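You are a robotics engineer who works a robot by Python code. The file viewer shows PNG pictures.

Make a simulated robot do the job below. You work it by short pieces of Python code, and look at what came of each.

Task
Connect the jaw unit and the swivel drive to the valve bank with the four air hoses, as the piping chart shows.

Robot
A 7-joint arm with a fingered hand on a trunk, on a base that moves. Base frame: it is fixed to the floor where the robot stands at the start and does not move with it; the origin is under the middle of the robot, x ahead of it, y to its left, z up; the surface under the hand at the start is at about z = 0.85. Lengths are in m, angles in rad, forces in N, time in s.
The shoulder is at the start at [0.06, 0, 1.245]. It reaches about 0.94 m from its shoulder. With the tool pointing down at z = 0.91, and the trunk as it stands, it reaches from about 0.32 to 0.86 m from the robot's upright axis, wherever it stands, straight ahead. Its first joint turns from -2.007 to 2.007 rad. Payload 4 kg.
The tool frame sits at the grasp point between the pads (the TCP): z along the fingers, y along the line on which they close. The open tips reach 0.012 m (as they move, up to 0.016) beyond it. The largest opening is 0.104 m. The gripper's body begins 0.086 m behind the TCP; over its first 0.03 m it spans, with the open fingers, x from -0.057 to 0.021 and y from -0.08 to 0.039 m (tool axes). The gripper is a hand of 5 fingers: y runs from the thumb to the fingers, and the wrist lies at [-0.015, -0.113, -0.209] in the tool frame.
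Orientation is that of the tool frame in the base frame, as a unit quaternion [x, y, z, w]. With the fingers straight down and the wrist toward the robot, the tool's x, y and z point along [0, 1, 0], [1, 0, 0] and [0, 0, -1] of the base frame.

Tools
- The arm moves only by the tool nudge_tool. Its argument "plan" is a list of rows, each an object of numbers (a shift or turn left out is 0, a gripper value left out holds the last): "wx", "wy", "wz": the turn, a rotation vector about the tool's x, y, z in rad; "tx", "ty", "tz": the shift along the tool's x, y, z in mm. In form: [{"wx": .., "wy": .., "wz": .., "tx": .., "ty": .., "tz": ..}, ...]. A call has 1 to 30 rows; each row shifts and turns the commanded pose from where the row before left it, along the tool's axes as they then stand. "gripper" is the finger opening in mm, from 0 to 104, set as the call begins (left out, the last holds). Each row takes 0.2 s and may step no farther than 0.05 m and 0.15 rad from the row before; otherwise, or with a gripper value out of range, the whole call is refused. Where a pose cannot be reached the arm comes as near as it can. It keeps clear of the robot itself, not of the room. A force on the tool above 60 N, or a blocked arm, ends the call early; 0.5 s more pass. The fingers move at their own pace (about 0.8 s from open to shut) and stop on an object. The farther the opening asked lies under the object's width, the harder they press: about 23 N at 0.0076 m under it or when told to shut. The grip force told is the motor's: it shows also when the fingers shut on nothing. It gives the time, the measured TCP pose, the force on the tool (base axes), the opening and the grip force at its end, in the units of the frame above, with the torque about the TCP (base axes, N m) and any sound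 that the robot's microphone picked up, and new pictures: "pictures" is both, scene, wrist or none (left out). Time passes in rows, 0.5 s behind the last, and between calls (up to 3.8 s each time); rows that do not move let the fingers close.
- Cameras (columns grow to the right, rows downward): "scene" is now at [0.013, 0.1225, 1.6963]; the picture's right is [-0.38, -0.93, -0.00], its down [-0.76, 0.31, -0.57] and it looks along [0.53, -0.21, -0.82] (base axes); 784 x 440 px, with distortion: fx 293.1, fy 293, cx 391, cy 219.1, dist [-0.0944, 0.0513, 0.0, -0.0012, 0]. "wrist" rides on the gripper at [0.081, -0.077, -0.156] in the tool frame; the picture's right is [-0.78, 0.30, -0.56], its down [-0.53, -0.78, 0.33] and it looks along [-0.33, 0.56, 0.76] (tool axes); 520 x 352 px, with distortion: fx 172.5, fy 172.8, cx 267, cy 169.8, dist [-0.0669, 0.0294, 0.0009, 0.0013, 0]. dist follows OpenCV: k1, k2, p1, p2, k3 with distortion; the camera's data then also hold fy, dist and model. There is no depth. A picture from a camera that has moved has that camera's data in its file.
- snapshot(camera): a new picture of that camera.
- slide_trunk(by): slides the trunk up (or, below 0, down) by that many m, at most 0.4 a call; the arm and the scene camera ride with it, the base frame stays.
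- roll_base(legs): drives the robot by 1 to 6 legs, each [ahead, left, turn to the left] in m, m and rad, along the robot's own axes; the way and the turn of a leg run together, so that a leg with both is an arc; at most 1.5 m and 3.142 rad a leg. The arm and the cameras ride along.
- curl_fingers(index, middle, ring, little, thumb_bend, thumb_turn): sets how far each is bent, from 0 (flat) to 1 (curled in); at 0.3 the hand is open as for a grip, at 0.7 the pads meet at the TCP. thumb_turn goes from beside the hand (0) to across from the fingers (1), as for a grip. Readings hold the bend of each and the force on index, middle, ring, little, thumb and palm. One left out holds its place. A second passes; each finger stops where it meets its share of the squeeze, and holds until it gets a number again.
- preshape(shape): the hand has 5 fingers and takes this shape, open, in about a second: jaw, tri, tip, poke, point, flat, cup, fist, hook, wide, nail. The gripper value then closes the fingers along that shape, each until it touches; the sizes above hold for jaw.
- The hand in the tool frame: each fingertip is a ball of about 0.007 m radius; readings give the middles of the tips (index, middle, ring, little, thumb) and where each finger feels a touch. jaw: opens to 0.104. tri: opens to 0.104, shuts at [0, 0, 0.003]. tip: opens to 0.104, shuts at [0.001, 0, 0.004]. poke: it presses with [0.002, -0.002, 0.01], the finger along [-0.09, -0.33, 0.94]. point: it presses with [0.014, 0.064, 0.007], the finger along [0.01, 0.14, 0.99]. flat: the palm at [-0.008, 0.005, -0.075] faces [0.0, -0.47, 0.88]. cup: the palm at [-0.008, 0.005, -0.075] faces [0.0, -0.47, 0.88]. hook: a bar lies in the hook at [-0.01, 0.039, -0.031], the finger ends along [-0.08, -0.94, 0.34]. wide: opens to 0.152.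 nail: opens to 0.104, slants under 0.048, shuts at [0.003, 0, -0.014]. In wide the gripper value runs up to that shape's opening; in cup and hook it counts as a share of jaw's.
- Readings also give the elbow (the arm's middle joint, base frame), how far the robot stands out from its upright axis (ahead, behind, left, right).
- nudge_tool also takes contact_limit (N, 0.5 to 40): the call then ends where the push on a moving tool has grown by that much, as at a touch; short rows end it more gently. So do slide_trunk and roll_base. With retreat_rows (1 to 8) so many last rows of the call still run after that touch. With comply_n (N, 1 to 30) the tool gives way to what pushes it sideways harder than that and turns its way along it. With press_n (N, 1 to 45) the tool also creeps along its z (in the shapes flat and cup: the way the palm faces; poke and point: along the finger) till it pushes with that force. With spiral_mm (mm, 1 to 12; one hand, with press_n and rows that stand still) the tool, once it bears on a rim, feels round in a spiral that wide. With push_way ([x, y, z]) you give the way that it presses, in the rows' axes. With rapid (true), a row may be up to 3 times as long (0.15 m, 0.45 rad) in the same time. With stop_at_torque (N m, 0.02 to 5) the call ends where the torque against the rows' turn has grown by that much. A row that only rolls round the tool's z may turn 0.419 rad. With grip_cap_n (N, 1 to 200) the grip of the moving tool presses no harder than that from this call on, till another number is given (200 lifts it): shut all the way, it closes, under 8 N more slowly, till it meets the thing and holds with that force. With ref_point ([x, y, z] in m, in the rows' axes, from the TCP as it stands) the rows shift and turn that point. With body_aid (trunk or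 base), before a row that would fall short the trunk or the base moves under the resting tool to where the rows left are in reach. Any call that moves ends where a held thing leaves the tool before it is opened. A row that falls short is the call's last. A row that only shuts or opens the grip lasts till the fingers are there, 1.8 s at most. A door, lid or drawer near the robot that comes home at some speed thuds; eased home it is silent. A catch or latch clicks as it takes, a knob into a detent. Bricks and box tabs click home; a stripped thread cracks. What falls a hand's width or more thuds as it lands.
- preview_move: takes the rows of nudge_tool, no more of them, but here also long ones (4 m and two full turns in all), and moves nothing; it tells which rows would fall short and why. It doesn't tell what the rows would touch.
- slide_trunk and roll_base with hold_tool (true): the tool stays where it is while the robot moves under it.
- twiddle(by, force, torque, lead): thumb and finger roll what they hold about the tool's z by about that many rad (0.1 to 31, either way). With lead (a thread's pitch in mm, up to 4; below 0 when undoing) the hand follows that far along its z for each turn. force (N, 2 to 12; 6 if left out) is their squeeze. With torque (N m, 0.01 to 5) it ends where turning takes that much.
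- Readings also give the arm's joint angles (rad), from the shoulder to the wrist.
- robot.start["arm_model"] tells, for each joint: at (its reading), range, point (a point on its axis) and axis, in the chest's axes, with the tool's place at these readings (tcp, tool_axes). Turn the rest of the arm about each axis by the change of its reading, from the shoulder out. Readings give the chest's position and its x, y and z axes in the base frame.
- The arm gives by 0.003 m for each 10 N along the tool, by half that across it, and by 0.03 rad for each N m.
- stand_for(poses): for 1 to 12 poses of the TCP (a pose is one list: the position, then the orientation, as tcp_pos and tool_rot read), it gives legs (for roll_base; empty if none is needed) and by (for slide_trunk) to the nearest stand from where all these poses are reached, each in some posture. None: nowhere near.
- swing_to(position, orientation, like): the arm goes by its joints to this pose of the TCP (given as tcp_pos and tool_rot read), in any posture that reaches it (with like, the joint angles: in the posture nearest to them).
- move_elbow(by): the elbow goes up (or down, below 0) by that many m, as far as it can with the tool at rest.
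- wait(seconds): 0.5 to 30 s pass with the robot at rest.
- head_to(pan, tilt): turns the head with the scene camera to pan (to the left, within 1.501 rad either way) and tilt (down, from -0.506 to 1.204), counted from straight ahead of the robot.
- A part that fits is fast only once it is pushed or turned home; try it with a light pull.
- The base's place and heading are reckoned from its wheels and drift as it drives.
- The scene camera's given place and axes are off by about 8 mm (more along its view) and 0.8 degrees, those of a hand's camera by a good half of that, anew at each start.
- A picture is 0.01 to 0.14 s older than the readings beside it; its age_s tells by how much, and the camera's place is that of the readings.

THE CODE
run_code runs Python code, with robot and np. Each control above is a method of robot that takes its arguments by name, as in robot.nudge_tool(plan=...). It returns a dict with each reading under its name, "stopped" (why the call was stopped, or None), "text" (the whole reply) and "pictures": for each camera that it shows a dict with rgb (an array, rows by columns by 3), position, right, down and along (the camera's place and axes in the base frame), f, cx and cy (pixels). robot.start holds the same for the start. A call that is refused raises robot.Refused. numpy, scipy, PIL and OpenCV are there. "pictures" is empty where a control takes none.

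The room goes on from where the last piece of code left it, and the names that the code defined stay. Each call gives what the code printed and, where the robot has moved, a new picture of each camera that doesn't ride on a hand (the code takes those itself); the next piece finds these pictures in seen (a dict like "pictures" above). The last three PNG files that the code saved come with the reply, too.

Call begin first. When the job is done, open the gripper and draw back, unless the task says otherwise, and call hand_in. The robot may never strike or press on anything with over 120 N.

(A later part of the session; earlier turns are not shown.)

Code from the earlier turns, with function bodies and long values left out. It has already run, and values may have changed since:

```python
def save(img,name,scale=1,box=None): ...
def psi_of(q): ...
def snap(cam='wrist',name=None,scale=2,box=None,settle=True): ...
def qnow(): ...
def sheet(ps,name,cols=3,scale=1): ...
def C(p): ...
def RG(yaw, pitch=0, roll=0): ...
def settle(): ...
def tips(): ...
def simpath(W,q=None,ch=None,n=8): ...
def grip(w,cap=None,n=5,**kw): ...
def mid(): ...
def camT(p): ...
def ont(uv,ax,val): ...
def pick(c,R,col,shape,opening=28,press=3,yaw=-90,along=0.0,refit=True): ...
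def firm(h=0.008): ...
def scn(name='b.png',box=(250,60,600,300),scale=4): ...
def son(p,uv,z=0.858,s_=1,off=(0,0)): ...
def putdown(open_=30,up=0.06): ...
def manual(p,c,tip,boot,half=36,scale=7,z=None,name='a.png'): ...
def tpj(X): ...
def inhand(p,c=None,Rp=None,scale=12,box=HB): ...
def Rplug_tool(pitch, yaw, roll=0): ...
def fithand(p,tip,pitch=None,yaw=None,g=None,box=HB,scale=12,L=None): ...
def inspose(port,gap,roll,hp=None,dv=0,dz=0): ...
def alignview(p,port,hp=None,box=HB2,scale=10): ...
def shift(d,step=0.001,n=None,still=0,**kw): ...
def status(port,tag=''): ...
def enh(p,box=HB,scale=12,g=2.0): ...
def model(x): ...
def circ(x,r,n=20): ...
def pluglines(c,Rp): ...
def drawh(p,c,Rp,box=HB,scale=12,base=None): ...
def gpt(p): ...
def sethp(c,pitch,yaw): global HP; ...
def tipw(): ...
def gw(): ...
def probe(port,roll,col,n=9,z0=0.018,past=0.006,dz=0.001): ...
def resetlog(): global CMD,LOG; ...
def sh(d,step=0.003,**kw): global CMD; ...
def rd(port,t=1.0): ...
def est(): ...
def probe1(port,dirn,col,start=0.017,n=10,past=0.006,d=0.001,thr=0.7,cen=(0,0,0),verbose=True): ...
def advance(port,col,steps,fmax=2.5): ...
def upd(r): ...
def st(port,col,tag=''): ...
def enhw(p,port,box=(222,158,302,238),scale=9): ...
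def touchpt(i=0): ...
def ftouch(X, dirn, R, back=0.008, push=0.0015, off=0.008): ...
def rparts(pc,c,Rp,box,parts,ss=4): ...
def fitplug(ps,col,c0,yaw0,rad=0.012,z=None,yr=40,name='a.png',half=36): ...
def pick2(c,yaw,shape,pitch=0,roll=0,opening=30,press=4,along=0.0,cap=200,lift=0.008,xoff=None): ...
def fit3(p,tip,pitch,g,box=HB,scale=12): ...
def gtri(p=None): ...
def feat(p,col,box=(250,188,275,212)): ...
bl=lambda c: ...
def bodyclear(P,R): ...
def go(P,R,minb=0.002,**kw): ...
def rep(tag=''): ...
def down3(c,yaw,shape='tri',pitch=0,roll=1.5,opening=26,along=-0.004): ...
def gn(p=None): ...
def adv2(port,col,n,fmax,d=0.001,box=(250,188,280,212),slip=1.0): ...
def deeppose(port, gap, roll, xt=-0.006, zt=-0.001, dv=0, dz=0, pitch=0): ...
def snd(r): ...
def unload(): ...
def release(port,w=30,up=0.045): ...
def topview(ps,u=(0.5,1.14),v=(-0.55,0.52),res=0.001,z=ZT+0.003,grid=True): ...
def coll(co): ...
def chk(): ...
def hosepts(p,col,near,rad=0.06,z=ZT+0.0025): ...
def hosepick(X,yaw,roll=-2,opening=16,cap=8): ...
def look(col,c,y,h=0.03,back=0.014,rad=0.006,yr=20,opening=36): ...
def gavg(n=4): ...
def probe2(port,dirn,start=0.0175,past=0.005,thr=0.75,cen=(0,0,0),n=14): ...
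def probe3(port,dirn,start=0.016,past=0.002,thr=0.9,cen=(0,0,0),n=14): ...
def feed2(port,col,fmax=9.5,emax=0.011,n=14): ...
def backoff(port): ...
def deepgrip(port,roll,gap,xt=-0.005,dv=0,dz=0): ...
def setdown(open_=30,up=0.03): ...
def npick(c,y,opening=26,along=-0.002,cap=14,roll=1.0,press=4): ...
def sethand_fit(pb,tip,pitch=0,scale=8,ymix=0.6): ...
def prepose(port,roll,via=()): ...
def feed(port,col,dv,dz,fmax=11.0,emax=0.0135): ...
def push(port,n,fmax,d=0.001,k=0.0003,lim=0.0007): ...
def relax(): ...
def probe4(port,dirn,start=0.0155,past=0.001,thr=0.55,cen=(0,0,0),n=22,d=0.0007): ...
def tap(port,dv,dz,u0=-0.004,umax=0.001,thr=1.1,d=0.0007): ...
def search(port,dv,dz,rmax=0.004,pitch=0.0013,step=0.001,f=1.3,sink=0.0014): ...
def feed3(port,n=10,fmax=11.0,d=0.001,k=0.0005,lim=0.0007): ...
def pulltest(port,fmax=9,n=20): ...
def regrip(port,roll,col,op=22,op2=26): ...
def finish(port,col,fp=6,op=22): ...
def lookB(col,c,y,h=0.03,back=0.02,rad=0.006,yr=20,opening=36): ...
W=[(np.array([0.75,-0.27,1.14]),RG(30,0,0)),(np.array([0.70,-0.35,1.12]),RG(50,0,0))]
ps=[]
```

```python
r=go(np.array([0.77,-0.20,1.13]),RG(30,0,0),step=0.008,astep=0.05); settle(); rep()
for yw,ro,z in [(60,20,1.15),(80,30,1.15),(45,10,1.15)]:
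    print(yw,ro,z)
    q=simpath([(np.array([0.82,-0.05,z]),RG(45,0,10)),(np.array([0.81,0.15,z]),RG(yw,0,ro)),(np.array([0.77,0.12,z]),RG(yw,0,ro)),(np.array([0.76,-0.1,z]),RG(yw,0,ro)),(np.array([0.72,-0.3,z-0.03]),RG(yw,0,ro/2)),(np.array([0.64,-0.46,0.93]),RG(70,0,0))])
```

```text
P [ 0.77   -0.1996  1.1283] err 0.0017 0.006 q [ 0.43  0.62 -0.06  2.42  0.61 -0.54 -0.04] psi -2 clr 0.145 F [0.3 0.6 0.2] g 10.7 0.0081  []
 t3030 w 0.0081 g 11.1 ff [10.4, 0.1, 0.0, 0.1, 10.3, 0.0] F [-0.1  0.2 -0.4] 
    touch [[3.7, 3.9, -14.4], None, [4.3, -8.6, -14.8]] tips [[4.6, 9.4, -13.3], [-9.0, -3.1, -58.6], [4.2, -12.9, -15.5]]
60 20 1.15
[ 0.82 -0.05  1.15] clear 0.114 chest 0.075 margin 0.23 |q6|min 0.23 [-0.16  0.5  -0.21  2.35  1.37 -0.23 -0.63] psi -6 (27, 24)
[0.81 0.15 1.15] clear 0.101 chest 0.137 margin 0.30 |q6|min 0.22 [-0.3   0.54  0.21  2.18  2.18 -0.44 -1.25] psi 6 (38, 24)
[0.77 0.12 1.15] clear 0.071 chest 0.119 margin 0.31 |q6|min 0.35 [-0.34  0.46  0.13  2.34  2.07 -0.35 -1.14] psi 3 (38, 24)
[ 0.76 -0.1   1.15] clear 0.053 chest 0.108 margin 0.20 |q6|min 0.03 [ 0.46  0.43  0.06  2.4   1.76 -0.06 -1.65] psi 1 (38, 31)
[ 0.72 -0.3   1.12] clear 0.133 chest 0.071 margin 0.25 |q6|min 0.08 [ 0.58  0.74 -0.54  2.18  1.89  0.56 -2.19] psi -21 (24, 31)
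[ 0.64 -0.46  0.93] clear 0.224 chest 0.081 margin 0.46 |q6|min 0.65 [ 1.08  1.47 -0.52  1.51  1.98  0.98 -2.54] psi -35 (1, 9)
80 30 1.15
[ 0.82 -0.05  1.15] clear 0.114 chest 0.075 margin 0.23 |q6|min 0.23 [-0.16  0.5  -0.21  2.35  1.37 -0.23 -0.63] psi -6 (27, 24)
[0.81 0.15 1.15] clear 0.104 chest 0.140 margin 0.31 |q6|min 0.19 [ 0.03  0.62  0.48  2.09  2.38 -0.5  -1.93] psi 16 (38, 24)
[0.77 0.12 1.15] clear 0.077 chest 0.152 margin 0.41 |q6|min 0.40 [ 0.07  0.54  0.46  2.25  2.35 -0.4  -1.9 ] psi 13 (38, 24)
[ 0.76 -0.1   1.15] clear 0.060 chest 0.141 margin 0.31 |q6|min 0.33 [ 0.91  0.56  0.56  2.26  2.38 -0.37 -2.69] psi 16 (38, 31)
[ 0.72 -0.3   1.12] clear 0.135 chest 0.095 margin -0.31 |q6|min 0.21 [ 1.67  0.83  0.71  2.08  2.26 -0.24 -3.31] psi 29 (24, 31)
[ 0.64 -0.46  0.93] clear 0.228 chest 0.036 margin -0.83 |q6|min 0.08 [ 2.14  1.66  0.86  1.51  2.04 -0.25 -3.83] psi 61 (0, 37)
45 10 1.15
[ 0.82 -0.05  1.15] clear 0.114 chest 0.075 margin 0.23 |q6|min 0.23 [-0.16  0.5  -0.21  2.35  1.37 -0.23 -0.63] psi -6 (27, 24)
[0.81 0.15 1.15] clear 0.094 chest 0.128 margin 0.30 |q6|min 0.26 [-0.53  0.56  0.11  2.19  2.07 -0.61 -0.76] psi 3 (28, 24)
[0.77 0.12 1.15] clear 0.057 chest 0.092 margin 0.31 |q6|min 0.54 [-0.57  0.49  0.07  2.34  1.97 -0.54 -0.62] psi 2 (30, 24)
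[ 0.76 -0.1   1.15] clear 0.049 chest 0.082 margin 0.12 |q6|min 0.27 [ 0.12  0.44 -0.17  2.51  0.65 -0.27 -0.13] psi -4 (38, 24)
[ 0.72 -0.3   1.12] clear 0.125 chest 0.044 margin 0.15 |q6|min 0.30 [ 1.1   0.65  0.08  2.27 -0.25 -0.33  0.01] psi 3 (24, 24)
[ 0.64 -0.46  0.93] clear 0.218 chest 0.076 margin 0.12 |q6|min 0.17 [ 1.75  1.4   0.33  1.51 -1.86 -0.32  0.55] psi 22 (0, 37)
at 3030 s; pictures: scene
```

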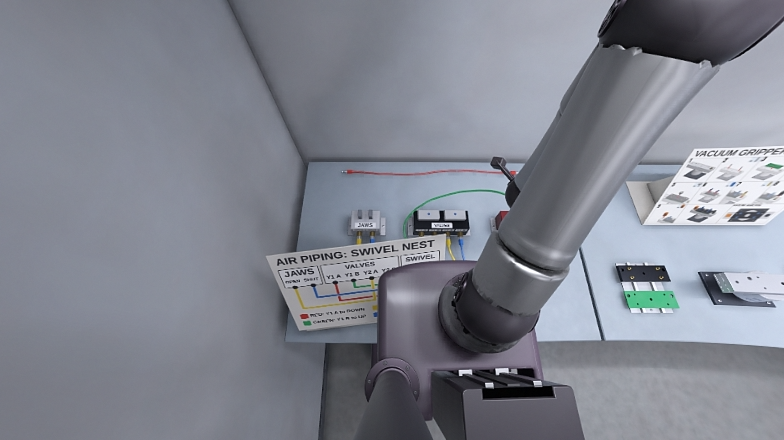

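```python
print(RG(0,30,0)[:,0])
for yw,pi,ro,z in [(45,30,0,1.17),(45,45,0,1.2),(70,40,10,1.2),(20,45,0,1.2)]:
    print(yw,pi,ro,z)
    q=simpath([(np.array([0.80,-0.08,z]),RG(yw,pi,ro)),(np.array([0.79,0.15,z]),RG(yw,pi,ro)),(np.array([0.745,0.12,z]),RG(yw,pi,ro)),(np.array([0.73,-0.1,z]),RG(yw,pi,ro)),(np.array([0.68,-0.3,z-0.03]),RG(yw,pi,ro/2)),(np.array([0.64,-0.46,0.93]),RG(60,0,0))])
```

```text
[ 0.866  0.    -0.5  ]
45 30 0 1.17
[ 0.8  -0.08  1.17] clear 0.109 chest 0.080 margin 0.23 |q6|min 0.50 [-0.3   0.59 -0.11  2.24  1.91 -0.8  -1.21] psi -4 (38, 24)
[0.79 0.15 1.17] clear 0.092 chest 0.152 margin 0.43 |q6|min 0.86 [-0.65  0.74  0.18  1.88  2.34 -1.23 -1.16] psi 7 (38, 23)
[0.745 0.12  1.17 ] clear 0.057 chest 0.116 margin 0.52 |q6|min 1.16 [-0.66  0.67  0.19  2.06  2.33 -1.16 -1.06] psi 7 (38, 23)
[ 0.73 -0.1   1.17] clear 0.030 chest 0.090 margin 0.19 |q6|min 0.74 [-0.34  0.53 -0.16  2.46  1.75 -0.74 -1.  ] psi -5 (27, 24)
[ 0.68 -0.3   1.14] clear 0.071 chest 0.031 margin 0.14 |q6|min 0.60 [ 0.33  0.71 -0.41  2.42  0.51 -0.61 -0.47] psi -16 (24, 24)
[ 0.64 -0.46  0.93] clear 0.160 chest 0.020 margin 0.28 |q6|min 0.50 [ 1.51  1.34  0.05  1.57 -1.26 -0.5   0.34] psi 3 (0, 0)
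45 45 0 1.2
[ 0.8  -0.08  1.2 ] clear 0.118 chest 0.087 margin 0.24 |q6|min 0.48 [-0.39  0.64 -0.12  2.11  2.1  -1.05 -1.49] psi -4 (38, 24)
[0.79 0.15 1.2 ] clear 0.101 chest 0.184 margin 0.42 |q6|min 1.11 [-0.71  0.81  0.11  1.72  2.44 -1.48 -1.42] psi 4 (36, 23)
[0.745 0.12  1.2  ] clear 0.066 chest 0.142 margin 0.41 |q6|min 1.40 [-0.72  0.73  0.12  1.91  2.45 -1.4  -1.33] psi 4 (36, 23)
[ 0.73 -0.1   1.2 ] clear 0.044 chest 0.118 margin 0.31 |q6|min 0.98 [-0.42  0.56 -0.15  2.34  2.02 -0.98 -1.34] psi -5 (38, 24)
[ 0.68 -0.3   1.17] clear 0.072 chest 0.062 margin 0.21 |q6|min 0.64 [ 0.04  0.75 -0.52  2.4   1.   -0.64 -0.87] psi -21 (24, 9)
[ 0.64 -0.46  0.93] clear 0.148 chest 0.029 margin 0.27 |q6|min 0.48 [ 1.54  1.35  0.08  1.57 -1.27 -0.48  0.32] psi 5 (0, 0)
70 40 10 1.2
[ 0.8  -0.08  1.2 ] clear 0.112 chest 0.081 margin 0.23 |q6|min 0.46 [-0.42  0.48 -0.22  2.31  1.82 -0.69 -1.66] psi -6 (24, 31)
[0.79 0.15 1.2 ] clear 0.091 chest 0.144 margin 0.36 |q6|min 0.75 [-0.76  0.64  0.08  1.94  2.3  -1.14 -1.65] psi 3 (38, 24)
[0.745 0.12  1.2  ] clear 0.059 chest 0.112 margin 0.54 |q6|min 1.09 [-0.78  0.55  0.09  2.12  2.29 -1.09 -1.56] psi 3 (38, 24)
[ 0.73 -0.1   1.2 ] clear 0.038 chest 0.088 margin 0.12 |q6|min 0.67 [-0.46  0.39 -0.27  2.53  1.65 -0.67 -1.46] psi -6 (24, 31)
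[ 0.68 -0.3   1.17] clear 0.043 chest 0.014 margin 0.04 |q6|min 0.59 [ 0.39  0.61 -0.45  2.52  0.12 -0.73 -0.69] psi -15 (24, 31)
[ 0.64 -0.46  0.93] clear 0.144 chest 0.004 margin 0.20 |q6|min 0.56 [ 1.45  1.34 -0.03  1.57 -1.23 -0.56  0.38] psi -2 (0, 0)
20 45 0 1.2
[ 0.8  -0.08  1.2 ] clear 0.135 chest 0.094 margin 0.26 |q6|min 0.41 [-0.25  0.73 -0.1   1.89  2.4  -1.27 -1.52] psi -4 (38, 24)
[0.79 0.15 1.2 ] clear 0.109 chest 0.197 margin 0.18 |q6|min 1.31 [-0.59  0.88  0.09  1.57  2.68 -1.63 -1.3 ] psi 4 (36, 23)
[0.745 0.12  1.2  ] clear 0.073 chest 0.152 margin 0.17 |q6|min 1.52 [-0.58  0.78  0.1   1.77  2.69 -1.52 -1.25] psi 4 (36, 23)
[ 0.73 -0.1   1.2 ] clear 0.051 chest 0.135 margin 0.20 |q6|min 1.15 [-0.26  0.63 -0.13  2.13  2.35 -1.15 -1.42] psi -5 (38, 24)
[ 0.68 -0.3   1.17] clear 0.111 chest 0.117 margin 0.44 |q6|min 0.70 [ 0.09  0.77 -0.45  2.17  1.87 -0.7  -1.42] psi -18 (23, 24)
[ 0.64 -0.46  0.93] clear 0.185 chest 0.070 margin 0.13 |q6|min 0.19 [ 1.83  1.42  0.43  1.57 -1.34 -0.19  0.09] psi 29 (0, 0)
at 3030 s; pictures: none, as the robot has not moved
```

```python
Rh=RG(45,45,0)
for P in [(0.80,-0.08,1.2),(0.79,0.15,1.2)]:
    r=go(np.array(P),Rh,step=0.008,astep=0.04)
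    if r['stopped']: break
p=snap('wrist','w.png',2); rep(); s=scn()
```

```text
P [ 0.8002 -0.0802  1.1997] err 0.0004 0.005 q [-0.3   0.64 -0.02  2.12  2.05 -1.1  -1.45] psi -1 clr 0.118 F [ 0.8 -0.4 -0.2] g 10.7 0.008  []
P [0.788  0.1502 1.1989] err 0.0023 0.004 q [-0.64  0.81  0.2   1.73  2.4  -1.51 -1.37] psi 8 clr 0.112 F [-0.4 -0.5  0.4] g 10.9 0.0079  []
 t3042 w 0.0079 g 11.0 ff [10.1, 0.0, 0.1, 0.0, 10.0, 0.0] F [-0.   0.1 -0.1] 
    touch [[4.9, 5.9, -15.2], None, [4.2, -7.7, -14.9]] tips [[5.0, 10.2, -12.9], [-9.0, -3.1, -58.6], [4.2, -13.1, -14.8]]
at 3042 s; pictures: scene, w.png, b.png
```

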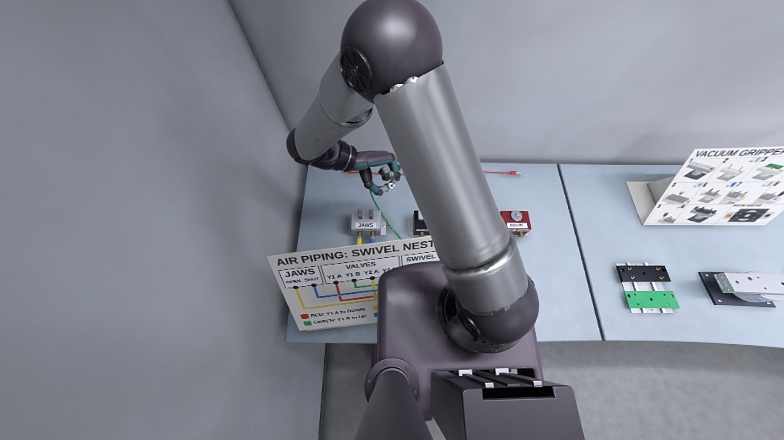

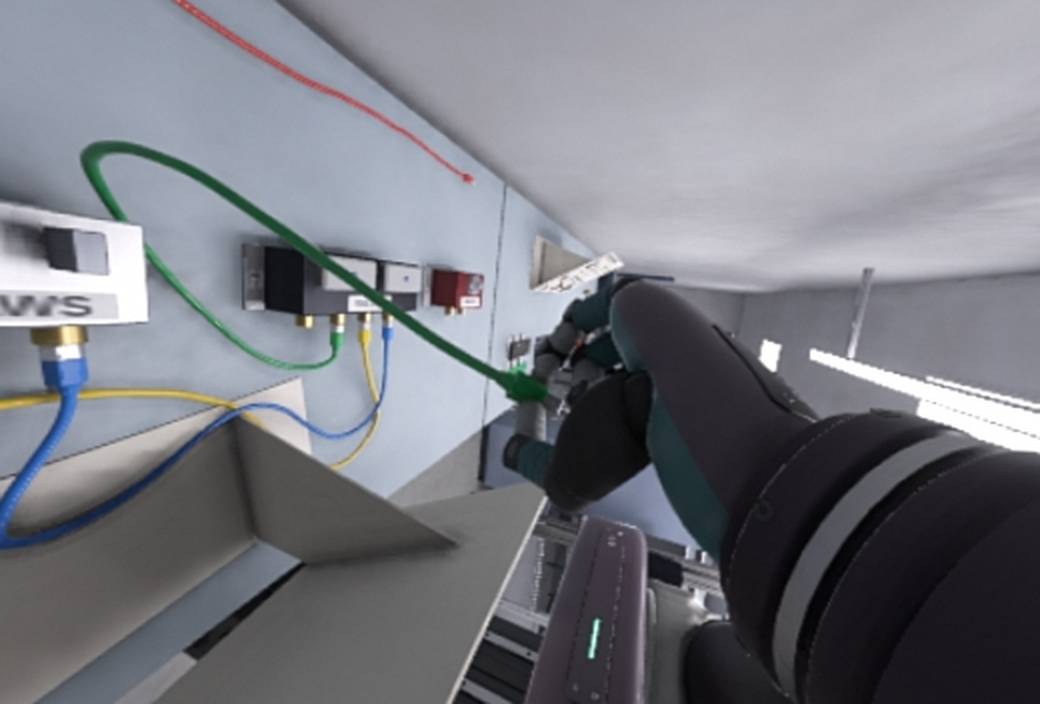

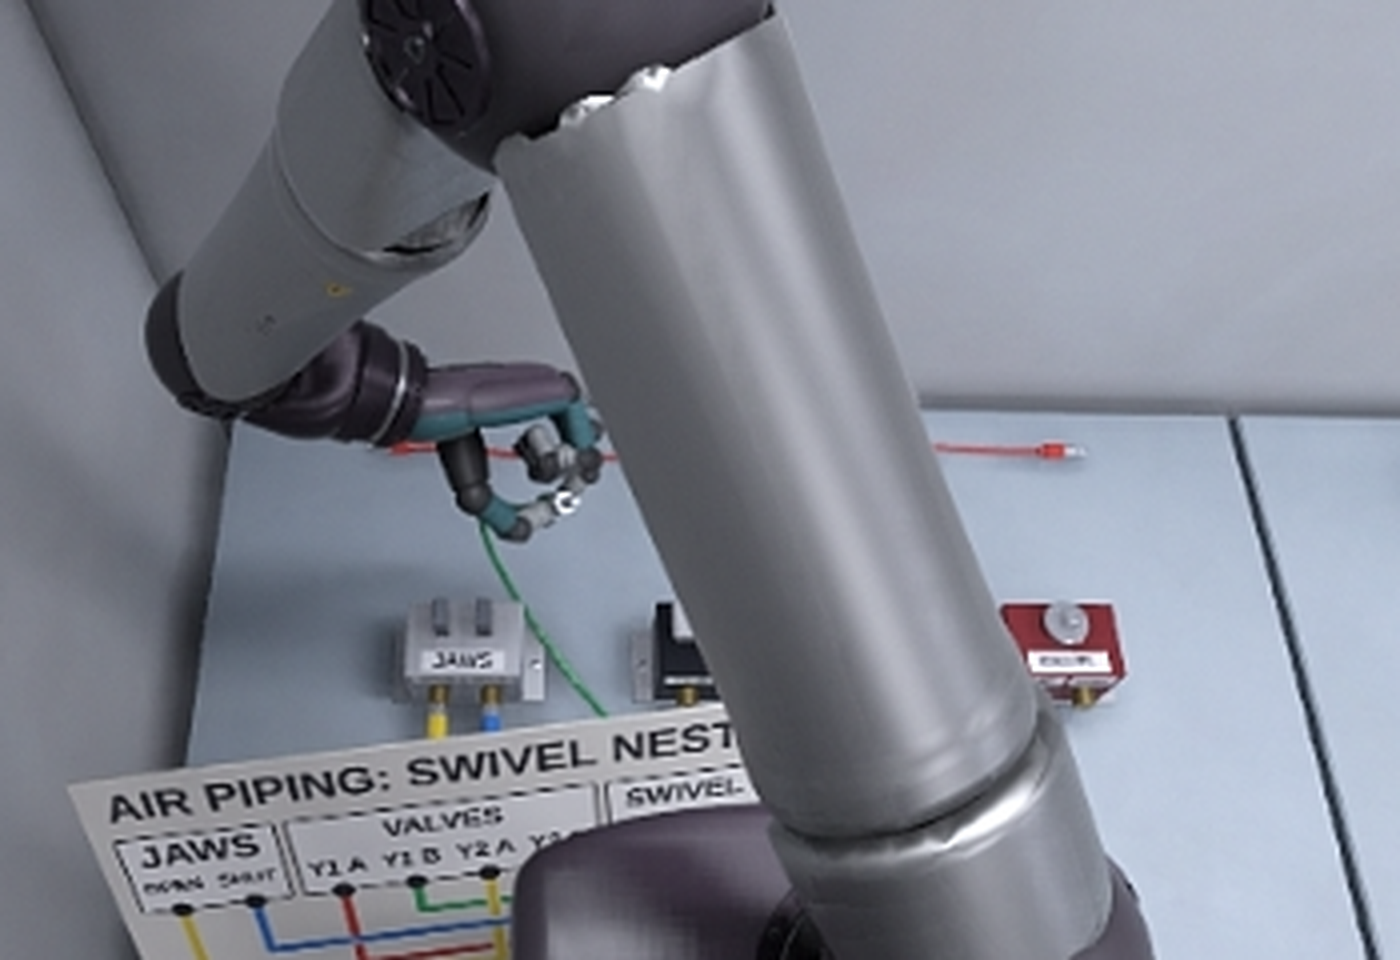

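```python
for yw,pi,ro in [(45,60,0),(60,70,0),(80,70,0),(70,60,10)]:
    print(yw,pi,ro)
    q=simpath([(np.array([0.76,0.12,1.35]),RG(yw,pi,ro)),(np.array([0.74,-0.08,1.35]),RG(yw,pi,ro)),(np.array([0.71,-0.27,1.27]),RG(yw,pi-5,ro)),(np.array([0.68,-0.42,1.08]),RG(55,25,0)),(np.array([0.65,-0.46,0.93]),RG(65,0,0))])
```

```text
45 60 0
[0.76 0.12 1.35] clear 0.112 chest 0.170 margin 0.12 |q6|min 1.55 [-0.62  0.56  0.22  1.74  2.42 -1.89 -1.69] psi 7 (36, 23)
[ 0.74 -0.08  1.35] clear 0.159 chest 0.150 margin 0.16 |q6|min 1.53 [-0.32  0.27  0.07  2.18  2.16 -1.53 -1.83] psi 1 (38, 24)
[ 0.71 -0.27  1.27] clear 0.133 chest 0.118 margin 0.29 |q6|min 0.95 [ 0.08  0.4  -0.25  2.36  1.57 -0.95 -1.62] psi -6 (24, 24)
[ 0.68 -0.42  1.08] clear 0.148 chest 0.059 margin 0.28 |q6|min 0.60 [ 1.06  0.9  -0.08  2.09 -0.06 -0.6  -0.55] psi -4 (0, 31)
[ 0.65 -0.46  0.93] clear 0.228 chest 0.019 margin -0.22 |q6|min 0.17 [ 2.17  1.73  0.94  1.53 -1.55  0.3  -0.25] psi 69 (0, 37)
60 70 0
[0.76 0.12 1.35] clear 0.112 chest 0.160 margin 0.11 |q6|min 1.56 [-0.7   0.6   0.25  1.81  2.26 -1.9  -1.82] psi 8 (24, 23)
[ 0.74 -0.08  1.35] clear 0.123 chest 0.141 margin 0.15 |q6|min 1.53 [-0.41  0.3   0.1   2.3   2.   -1.53 -1.85] psi 2 (24, 23)
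[ 0.71 -0.27  1.27] clear 0.078 chest 0.085 margin 0.16 |q6|min 1.04 [ 0.03  0.47 -0.26  2.49  1.23 -1.04 -1.45] psi -7 (24, 31)
[ 0.68 -0.42  1.08] clear 0.110 chest 0.041 margin 0.17 |q6|min 0.60 [ 1.02  0.9  -0.12  2.09 -0.09 -0.6  -0.5 ] psi -6 (0, 31)
[ 0.65 -0.46  0.93] clear 0.228 chest 0.092 margin 0.11 |q6|min 0.15 [ 1.85  1.45  0.49  1.53 -1.84 -0.15  0.48] psi 33 (0, 37)
80 70 0
[0.76 0.12 1.35] clear 0.111 chest 0.145 margin 0.25 |q6|min 1.55 [-0.78  0.5   0.3   2.    2.09 -1.76 -1.85] psi 8 (24, 23)
[ 0.74 -0.08  1.35] clear 0.099 chest 0.077 margin 0.14 |q6|min 1.40 [-0.5   0.15  0.13  2.52  1.8  -1.4  -1.83] psi 1 (24, 23)
[ 0.71 -0.27  1.27] clear 0.065 chest 0.033 margin -0.05 |q6|min 1.10 [ 0.13  0.44 -0.36  2.68  0.56 -1.1  -1.18] psi -9 (24, 31)
[ 0.68 -0.42  1.08] clear 0.105 chest 0.012 margin 0.03 |q6|min 0.61 [ 0.94  0.91 -0.21  2.09 -0.15 -0.61 -0.38] psi -10 (0, 31)
[ 0.65 -0.46  0.93] clear 0.228 chest 0.109 margin 0.29 |q6|min 0.35 [ 1.66  1.38  0.25  1.53 -1.54 -0.35  0.39] psi 17 (0, 37)
70 60 10
[0.76 0.12 1.35] clear 0.111 chest 0.158 margin 0.33 |q6|min 1.53 [-0.62  0.42  0.33  1.91  2.27 -1.68 -1.96] psi 8 (36, 23)
[ 0.74 -0.08  1.35] clear 0.150 chest 0.126 margin 0.28 |q6|min 1.29 [-0.32  0.06  0.14  2.37  2.03 -1.29 -2.12] psi 0 (24, 31)
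[ 0.71 -0.27  1.27] clear 0.107 chest 0.080 margin 0.11 |q6|min 0.69 [ 0.17  0.23 -0.29  2.52  1.08 -0.69 -1.71] psi -4 (24, 31)
[ 0.68 -0.42  1.08] clear 0.126 chest 0.048 margin 0.15 |q6|min 0.60 [ 1.08  0.89 -0.06  2.09 -0.05 -0.6  -0.58] psi -3 (0, 31)
[ 0.65 -0.46  0.93] clear 0.228 chest 0.041 margin -0.15 |q6|min 0.14 [ 2.1   1.65  0.83  1.53 -1.39  0.19 -0.3 ] psi 60 (0, 37)
at 3042 s; pictures: none, as the robot has not moved
```

```python
Rh=RG(50,55,0); ps=[]
for P in [(0.76,0.12,1.35),(0.74,-0.08,1.35)]:
    r=go(np.array(P),Rh,step=0.006,astep=0.04); ps.append(snap()); rep()
    if r['stopped']: break
sheet(ps,'w.png',2,1.5); s=scn()
```

```text
P [0.7587 0.1218 1.3506] err 0.0023 0.008 q [-0.64  0.49  0.24  1.8   2.39 -1.8  -1.67] psi 7 clr 0.141 F [-0.1 -0.3  0.5] g 11.1 0.0079  []
 t3049 w 0.0079 g 10.9 ff [10.1, 0.0, 0.0, 0.1, 10.1, 0.0] F [ 0.2 -0.  -0.3] 
    touch [[3.5, 6.1, -13.2], None, [3.5, -8.5, -15.8]] tips [[5.0, 10.2, -12.9], [-9.0, -3.1, -58.6], [3.4, -13.4, -15.2]]
P [ 0.7426 -0.0787  1.3513] err 0.0032 0.005 q [-0.32  0.18  0.09  2.24  2.13 -1.44 -1.84] psi 1 clr 0.177 F [ 0.   0.2 -0.6] g 10.6 0.0074  []
 t3057 w 0.0074 g 11.3 ff [9.7, 0.0, 0.0, 0.0, 9.7, 0.0] F [ 0.1 -0.1 -0.2] 
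    touch [[4.2, 6.3, -13.5], None, [2.8, -8.2, -14.2]] tips [[5.6, 9.6, -13.1], [-9.0, -3.1, -58.6], [2.3, -13.2, -15.4]]
at 3057 s; pictures: scene, w.png, b.png
```

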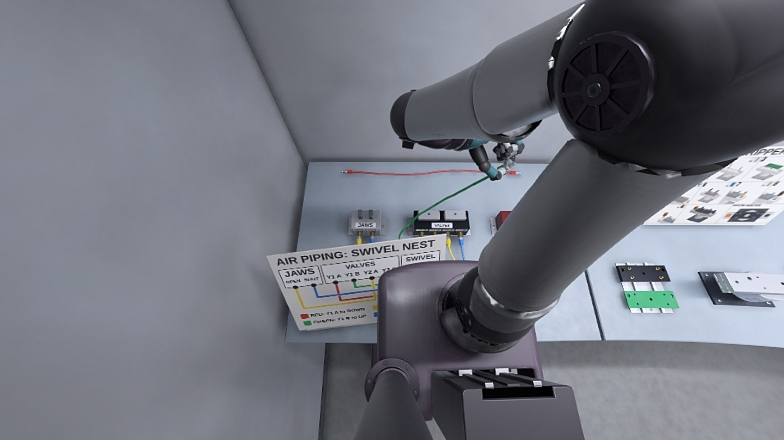

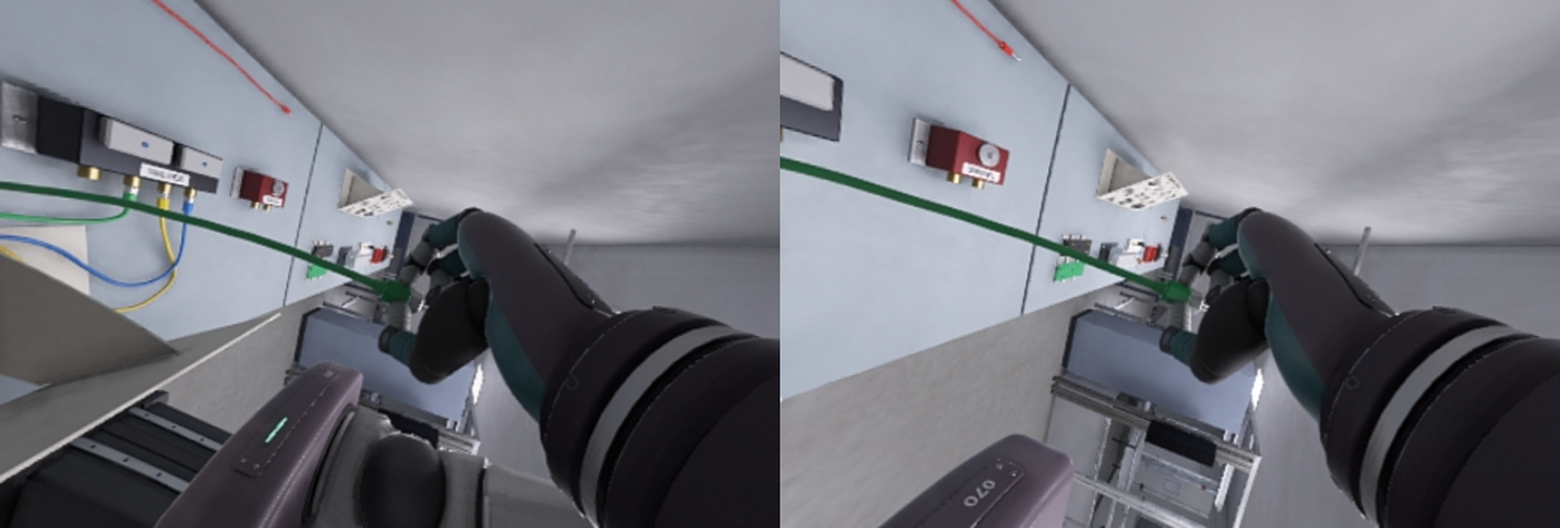

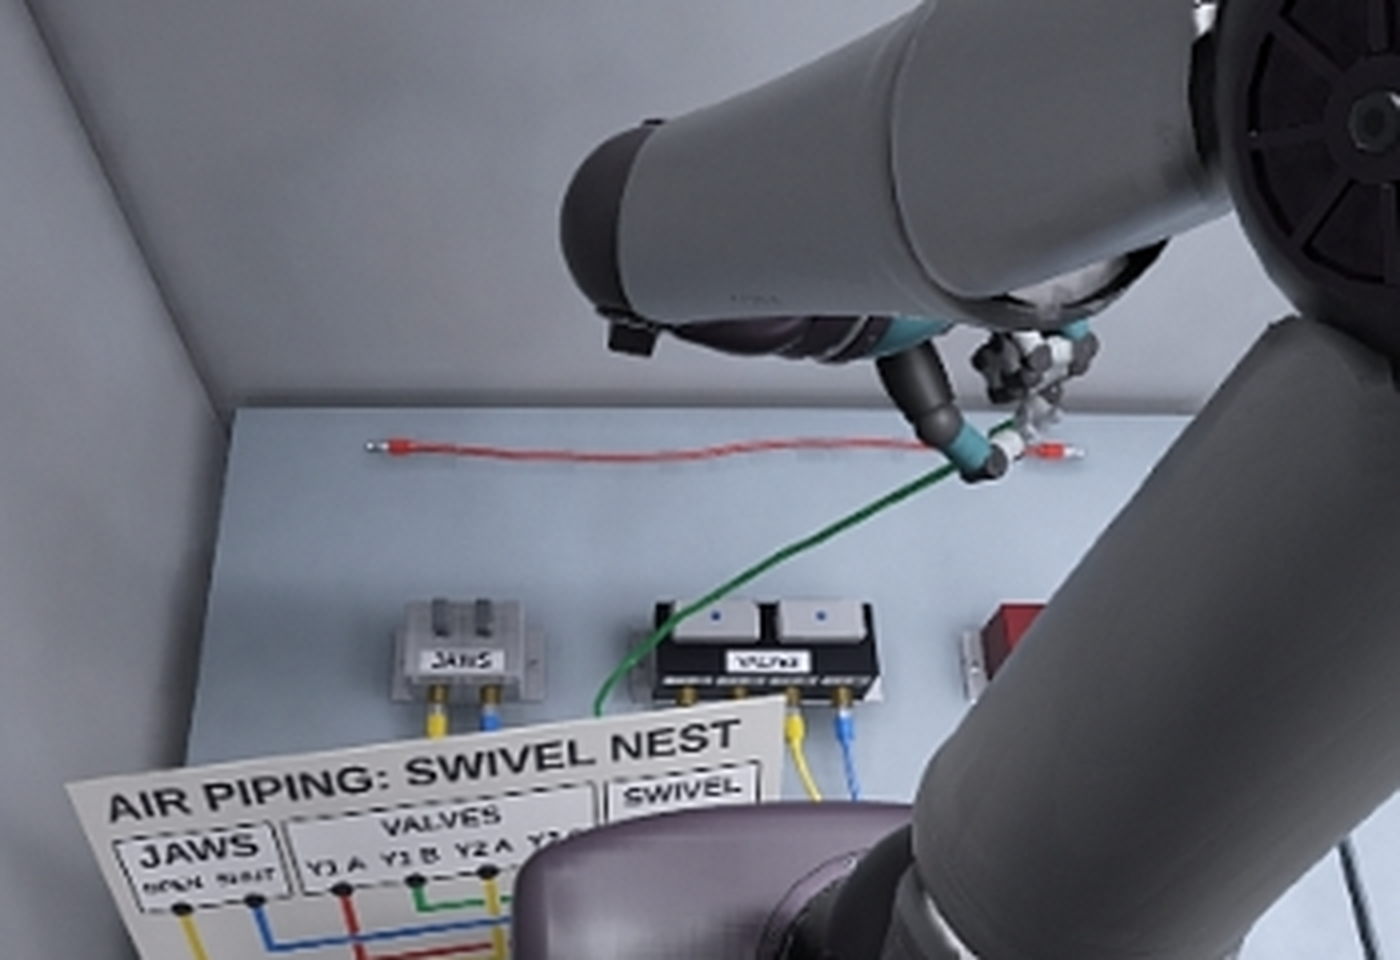

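```python
W=[(np.array([0.71,-0.28,1.27]),RG(50,50,0)),(np.array([0.67,-0.44,1.09]),RG(50,25,0))]
q=simpath(W); ps=[]
for P,R in W:
    r=go(P,R,step=0.005,astep=0.03,contact_limit=2.5); ps.append(snap()); rep()
    if r['stopped']: break
sheet(ps,'w.png',2,1.5); s=scn()
```

```text
[ 0.71 -0.28  1.27] clear 0.136 chest 0.114 margin 0.23 |q6|min 0.81 [ 0.13  0.32 -0.29  2.41  1.41 -0.81 -1.58] psi -5 (24, 24)
[ 0.67 -0.44  1.09] clear 0.156 chest 0.067 margin 0.25 |q6|min 0.54 [ 1.07  0.87 -0.09  2.05  0.03 -0.54 -0.57] psi -4 (0, 24)
P [ 0.7114 -0.2834  1.2713] err 0.0039 0.006 q [ 0.14  0.31 -0.28  2.41  1.4  -0.81 -1.58] psi -5 clr 0.152 F [-0.3 -0.1 -0.2] g 10.8 0.008  []
 t3069 w 0.008 g 10.8 ff [10.9, 0.0, 0.0, 0.1, 10.8, 0.0] F [-0.2 -0.2 -0.2] 
    touch [[4.4, 4.4, -13.8], None, [4.5, -7.6, -14.7]] tips [[3.9, 10.0, -14.1], [-9.0, -3.1, -58.6], [3.1, -13.4, -14.7]]
P [ 0.6686 -0.4382  1.0897] err 0.0023 0.006 q [ 1.08  0.87 -0.07  2.07  0.04 -0.56 -0.58] psi -3 clr 0.230 F [ 0.3  0.5 -0.5] g 11.6 0.0075  []
 t3081 w 0.0081 g 11.1 ff [10.2, 0.1, 0.0, 0.1, 10.2, 0.0] F [ 0.   0.2 -0.4] 
    touch [[3.6, 6.4, -14.0], None, [3.0, -8.2, -14.6]] tips [[4.2, 10.3, -13.8], [-9.0, -3.1, -58.6], [5.0, -14.1, -15.5]]
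at 3081 s; pictures: scene, w.png, b.png
```

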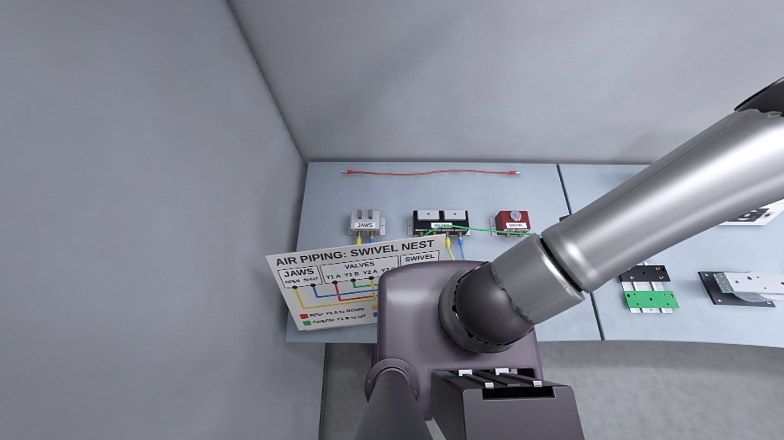

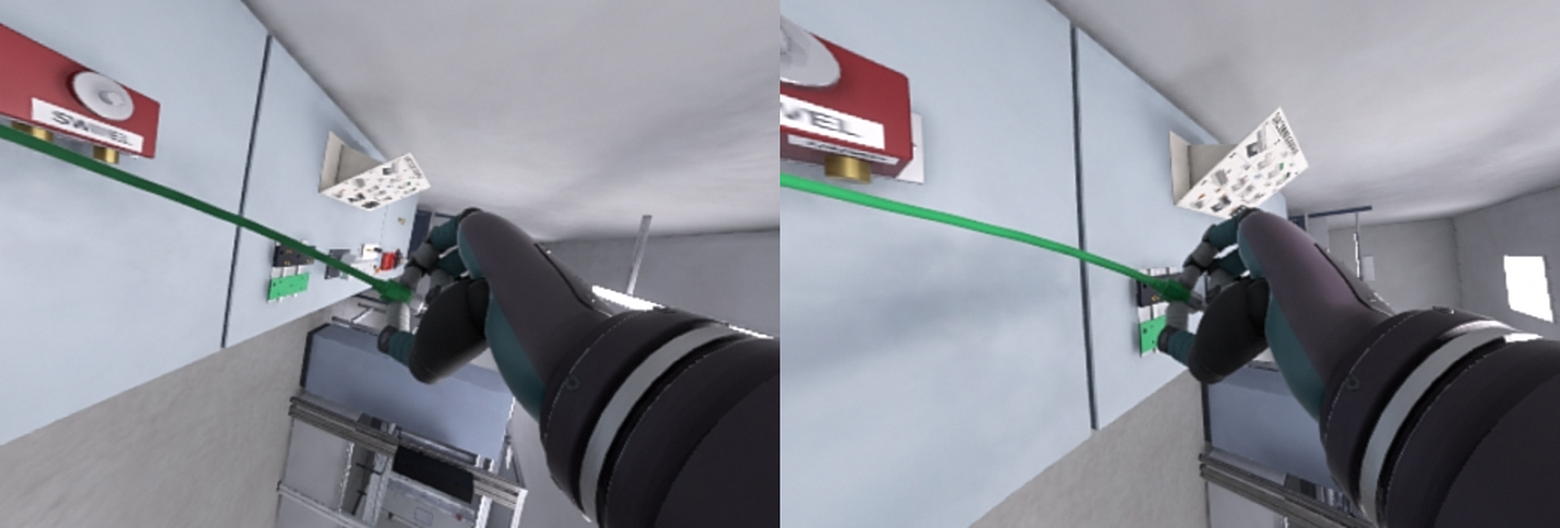

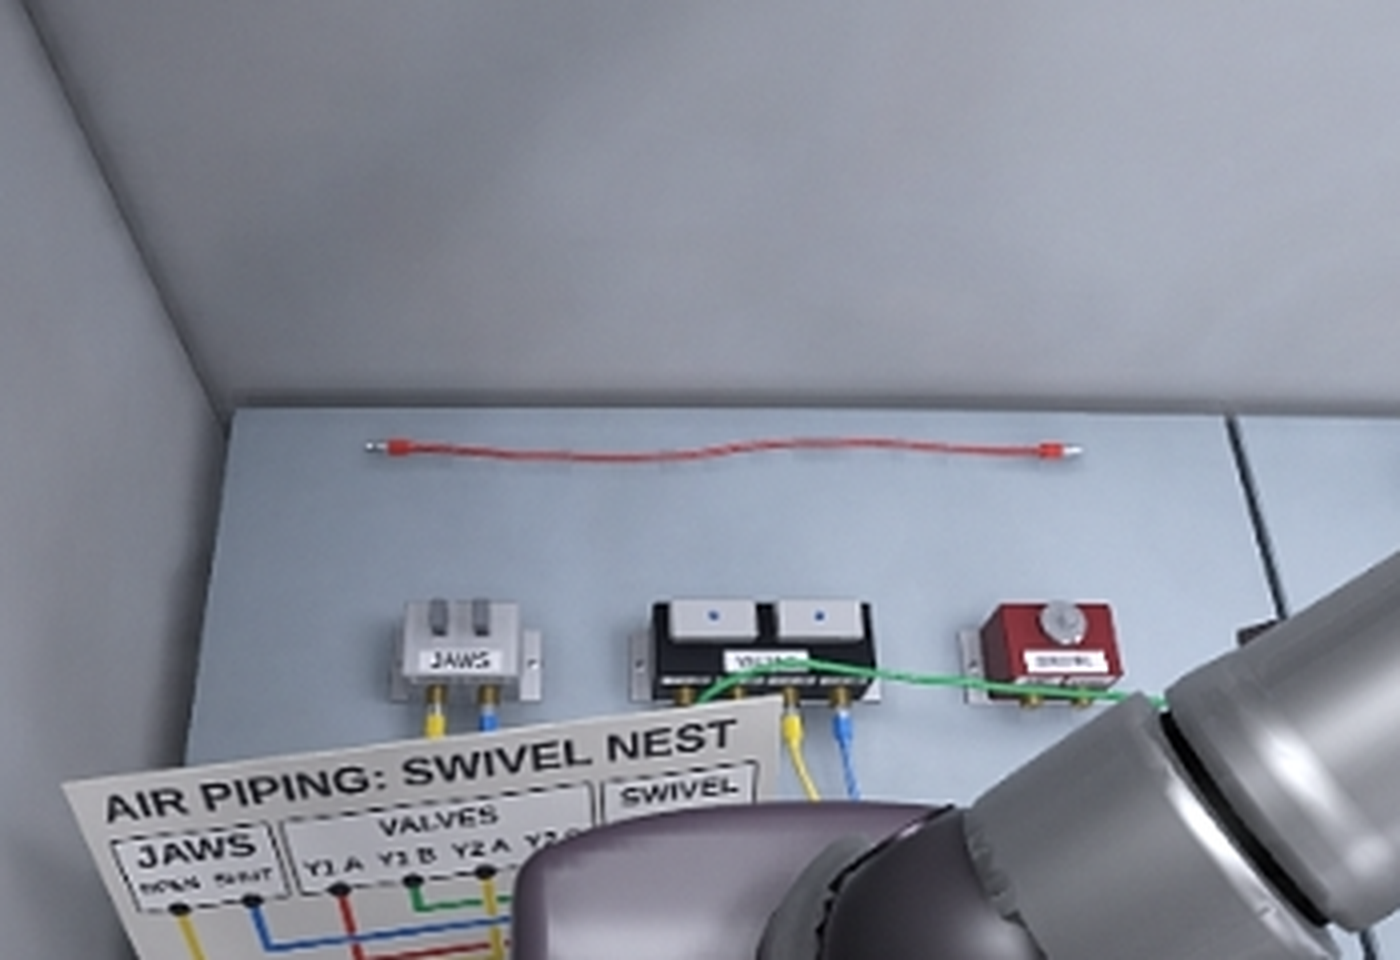

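```python
for yw in (30,45):
    print(yw)
    q=simpath([(np.array([0.60,-0.45,1.0]),RG(yw,10,0)),(np.array([0.54,-0.50,0.93]),RG(yw,0,0)),(np.array([0.60,-0.40,0.91]),RG(60,0,0)),(np.array([0.70,-0.28,0.89]),RG(90,0,0)),(np.array([0.70,-0.28,0.843]),RG(90,0,0))])
```

```text
30
[ 0.6  -0.45  1.  ] clear 0.230 chest 0.113 margin 0.55 |q6|min 0.56 [ 1.41  1.11  0.05  1.93 -0.06 -0.56 -0.34] psi 3 (0, 24)
[ 0.54 -0.5   0.93] clear 0.230 chest 0.108 margin 0.11 |q6|min 0.35 [ 1.85  1.37  0.26  1.6  -0.58 -0.35 -0.2 ] psi 18 (0, 0)
[ 0.6  -0.4   0.91] clear 0.230 chest 0.092 margin 0.04 |q6|min 0.32 [ 1.91  1.44  0.36  1.72 -1.04 -0.32 -0.32] psi 27 (0, 0)
[ 0.7  -0.28  0.89] clear 0.181 chest 0.085 margin 0.07 |q6|min 0.31 [ 1.65  1.51  0.36  1.8  -1.13 -0.31 -0.51] psi 30 (24, 31)
[ 0.7   -0.28   0.843] clear 0.181 chest 0.061 margin 0.30 |q6|min 0.32 [ 1.65  1.65  0.35  1.67 -1.19 -0.32 -0.5 ] psi 31 (24, 31)
45
[ 0.6  -0.45  1.  ] clear 0.230 chest 0.115 margin 0.40 |q6|min 0.51 [ 1.56  1.12  0.12  1.9  -0.43 -0.51 -0.36] psi 7 (0, 0)
[ 0.54 -0.5   0.93] clear 0.230 chest 0.077 margin -0.14 |q6|min 0.09 [ 2.1   1.47  0.54  1.52 -1.17 -0.09 -0.13] psi 37 (0, 0)
[ 0.6  -0.4   0.91] clear 0.230 chest 0.081 margin -0.12 |q6|min 0.12 [ 1.91  1.44  0.36  1.72 -1.04 -0.32 -0.31] psi 26 (0, 0)
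[ 0.7  -0.28  0.89] clear 0.181 chest 0.085 margin 0.07 |q6|min 0.32 [ 1.65  1.51  0.36  1.8  -1.14 -0.32 -0.5 ] psi 29 (24, 31)
[ 0.7   -0.28   0.843] clear 0.181 chest 0.061 margin 0.31 |q6|min 0.32 [ 1.64  1.64  0.35  1.67 -1.19 -0.32 -0.49] psi 30 (24, 31)
at 3081 s; pictures: none, as the robot has not moved
```

```python
r=upd(robot.move_elbow(by=-0.02)); print(r['stopped'],np.degrees(psi_of(qnow())),qnow().round(2)); rep()
for yw in (45,):
    q=simpath([(np.array([0.60,-0.45,1.0]),RG(yw,10,0)),(np.array([0.54,-0.50,0.93]),RG(yw,0,0)),(np.array([0.60,-0.40,0.91]),RG(60,0,0)),(np.array([0.70,-0.28,0.89]),RG(90,0,0)),(np.array([0.70,-0.28,0.843]),RG(90,0,0))])
```

```text
None -19.935727872344867 [ 0.78  0.93 -0.41  2.07 -0.2  -0.58 -0.12]
 t3082 w 0.0081 g 11.1 ff [10.2, 0.1, 0.1, 0.0, 10.2, 0.1] F [-0.3 -0.  -0.3] 
    touch [[4.1, 4.4, -13.8], None, [3.8, -8.9, -13.6]] tips [[4.2, 10.3, -13.8], [-9.0, -3.1, -58.6], [5.0, -14.1, -15.5]]
[ 0.6  -0.45  1.  ] clear 0.229 chest 0.112 margin 0.60 |q6|min 0.60 [ 1.23  1.14 -0.24  1.9  -0.61 -0.66  0.11] psi -14 (0, 0)
[ 0.54 -0.5   0.93] clear 0.229 chest 0.112 margin 0.41 |q6|min 0.62 [ 1.55  1.36 -0.15  1.52 -1.17 -0.63  0.5 ] psi -10 (0, 0)
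[ 0.6  -0.4   0.91] clear 0.229 chest 0.107 margin 0.42 |q6|min 0.64 [ 1.44  1.39 -0.13  1.72 -1.05 -0.74  0.16] psi -9 (0, 0)
[ 0.7  -0.28  0.89] clear 0.181 chest 0.090 margin 0.54 |q6|min 0.75 [ 1.19  1.44 -0.07  1.8  -1.11 -0.75 -0.1 ] psi -5 (24, 31)
[ 0.7   -0.28   0.843] clear 0.181 chest 0.064 margin 0.76 |q6|min 0.75 [ 1.19  1.58 -0.06  1.68 -1.1  -0.75 -0.12] psi -5 (24, 31)
at 3082 s; pictures: scene
```

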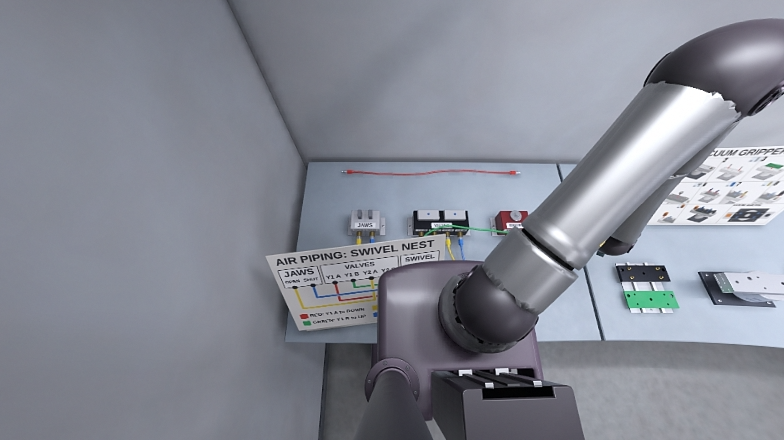

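```python
ps=[]
for P,R in [(np.array([0.60,-0.45,1.0]),RG(45,10,0)),(np.array([0.54,-0.50,0.93]),RG(50,0,0))]:
    r=go(P,R,step=0.005,astep=0.03,contact_limit=2.5); ps.append(snap()); rep()
    if r['stopped']: break
s=scn(box=(330,150,660,360),scale=5)
```

```text
P [ 0.5983 -0.4503  1.001 ] err 0.0020 0.007 q [ 1.23  1.14 -0.24  1.9  -0.63 -0.67  0.12] psi -14 clr 0.229 F [-0.2  0.2 -1.6] g 10.8 0.008  []
 t3088 w 0.008 g 11.2 ff [10.1, 0.1, 0.1, 0.0, 10.3, 0.0] F [ 0.1  0.4 -0.4] 
    touch [[2.9, 5.6, -13.9], None, [2.8, -7.9, -15.3]] tips [[3.2, 10.2, -13.9], [-9.0, -3.1, -58.6], [2.3, -12.8, -15.2]]
P [ 0.538  -0.5005  0.9302] err 0.0020 0.005 q [ 1.53  1.37 -0.19  1.5  -1.26 -0.68  0.53] psi -13 clr 0.231 F [-0.9  0.4  0.6] g 11.2 0.008  []
 t3093 w 0.008 g 10.6 ff [9.8, 0.1, 0.1, 0.1, 10.1, 0.0] F [ 0.2  0.5 -0.1] 
    touch [[2.7, 5.1, -14.7], None, [3.1, -8.1, -14.4]] tips [[3.2, 10.2, -13.9], [-9.0, -3.1, -58.6], [2.6, -13.1, -14.8]]
at 3093 s; pictures: scene, b.png
```

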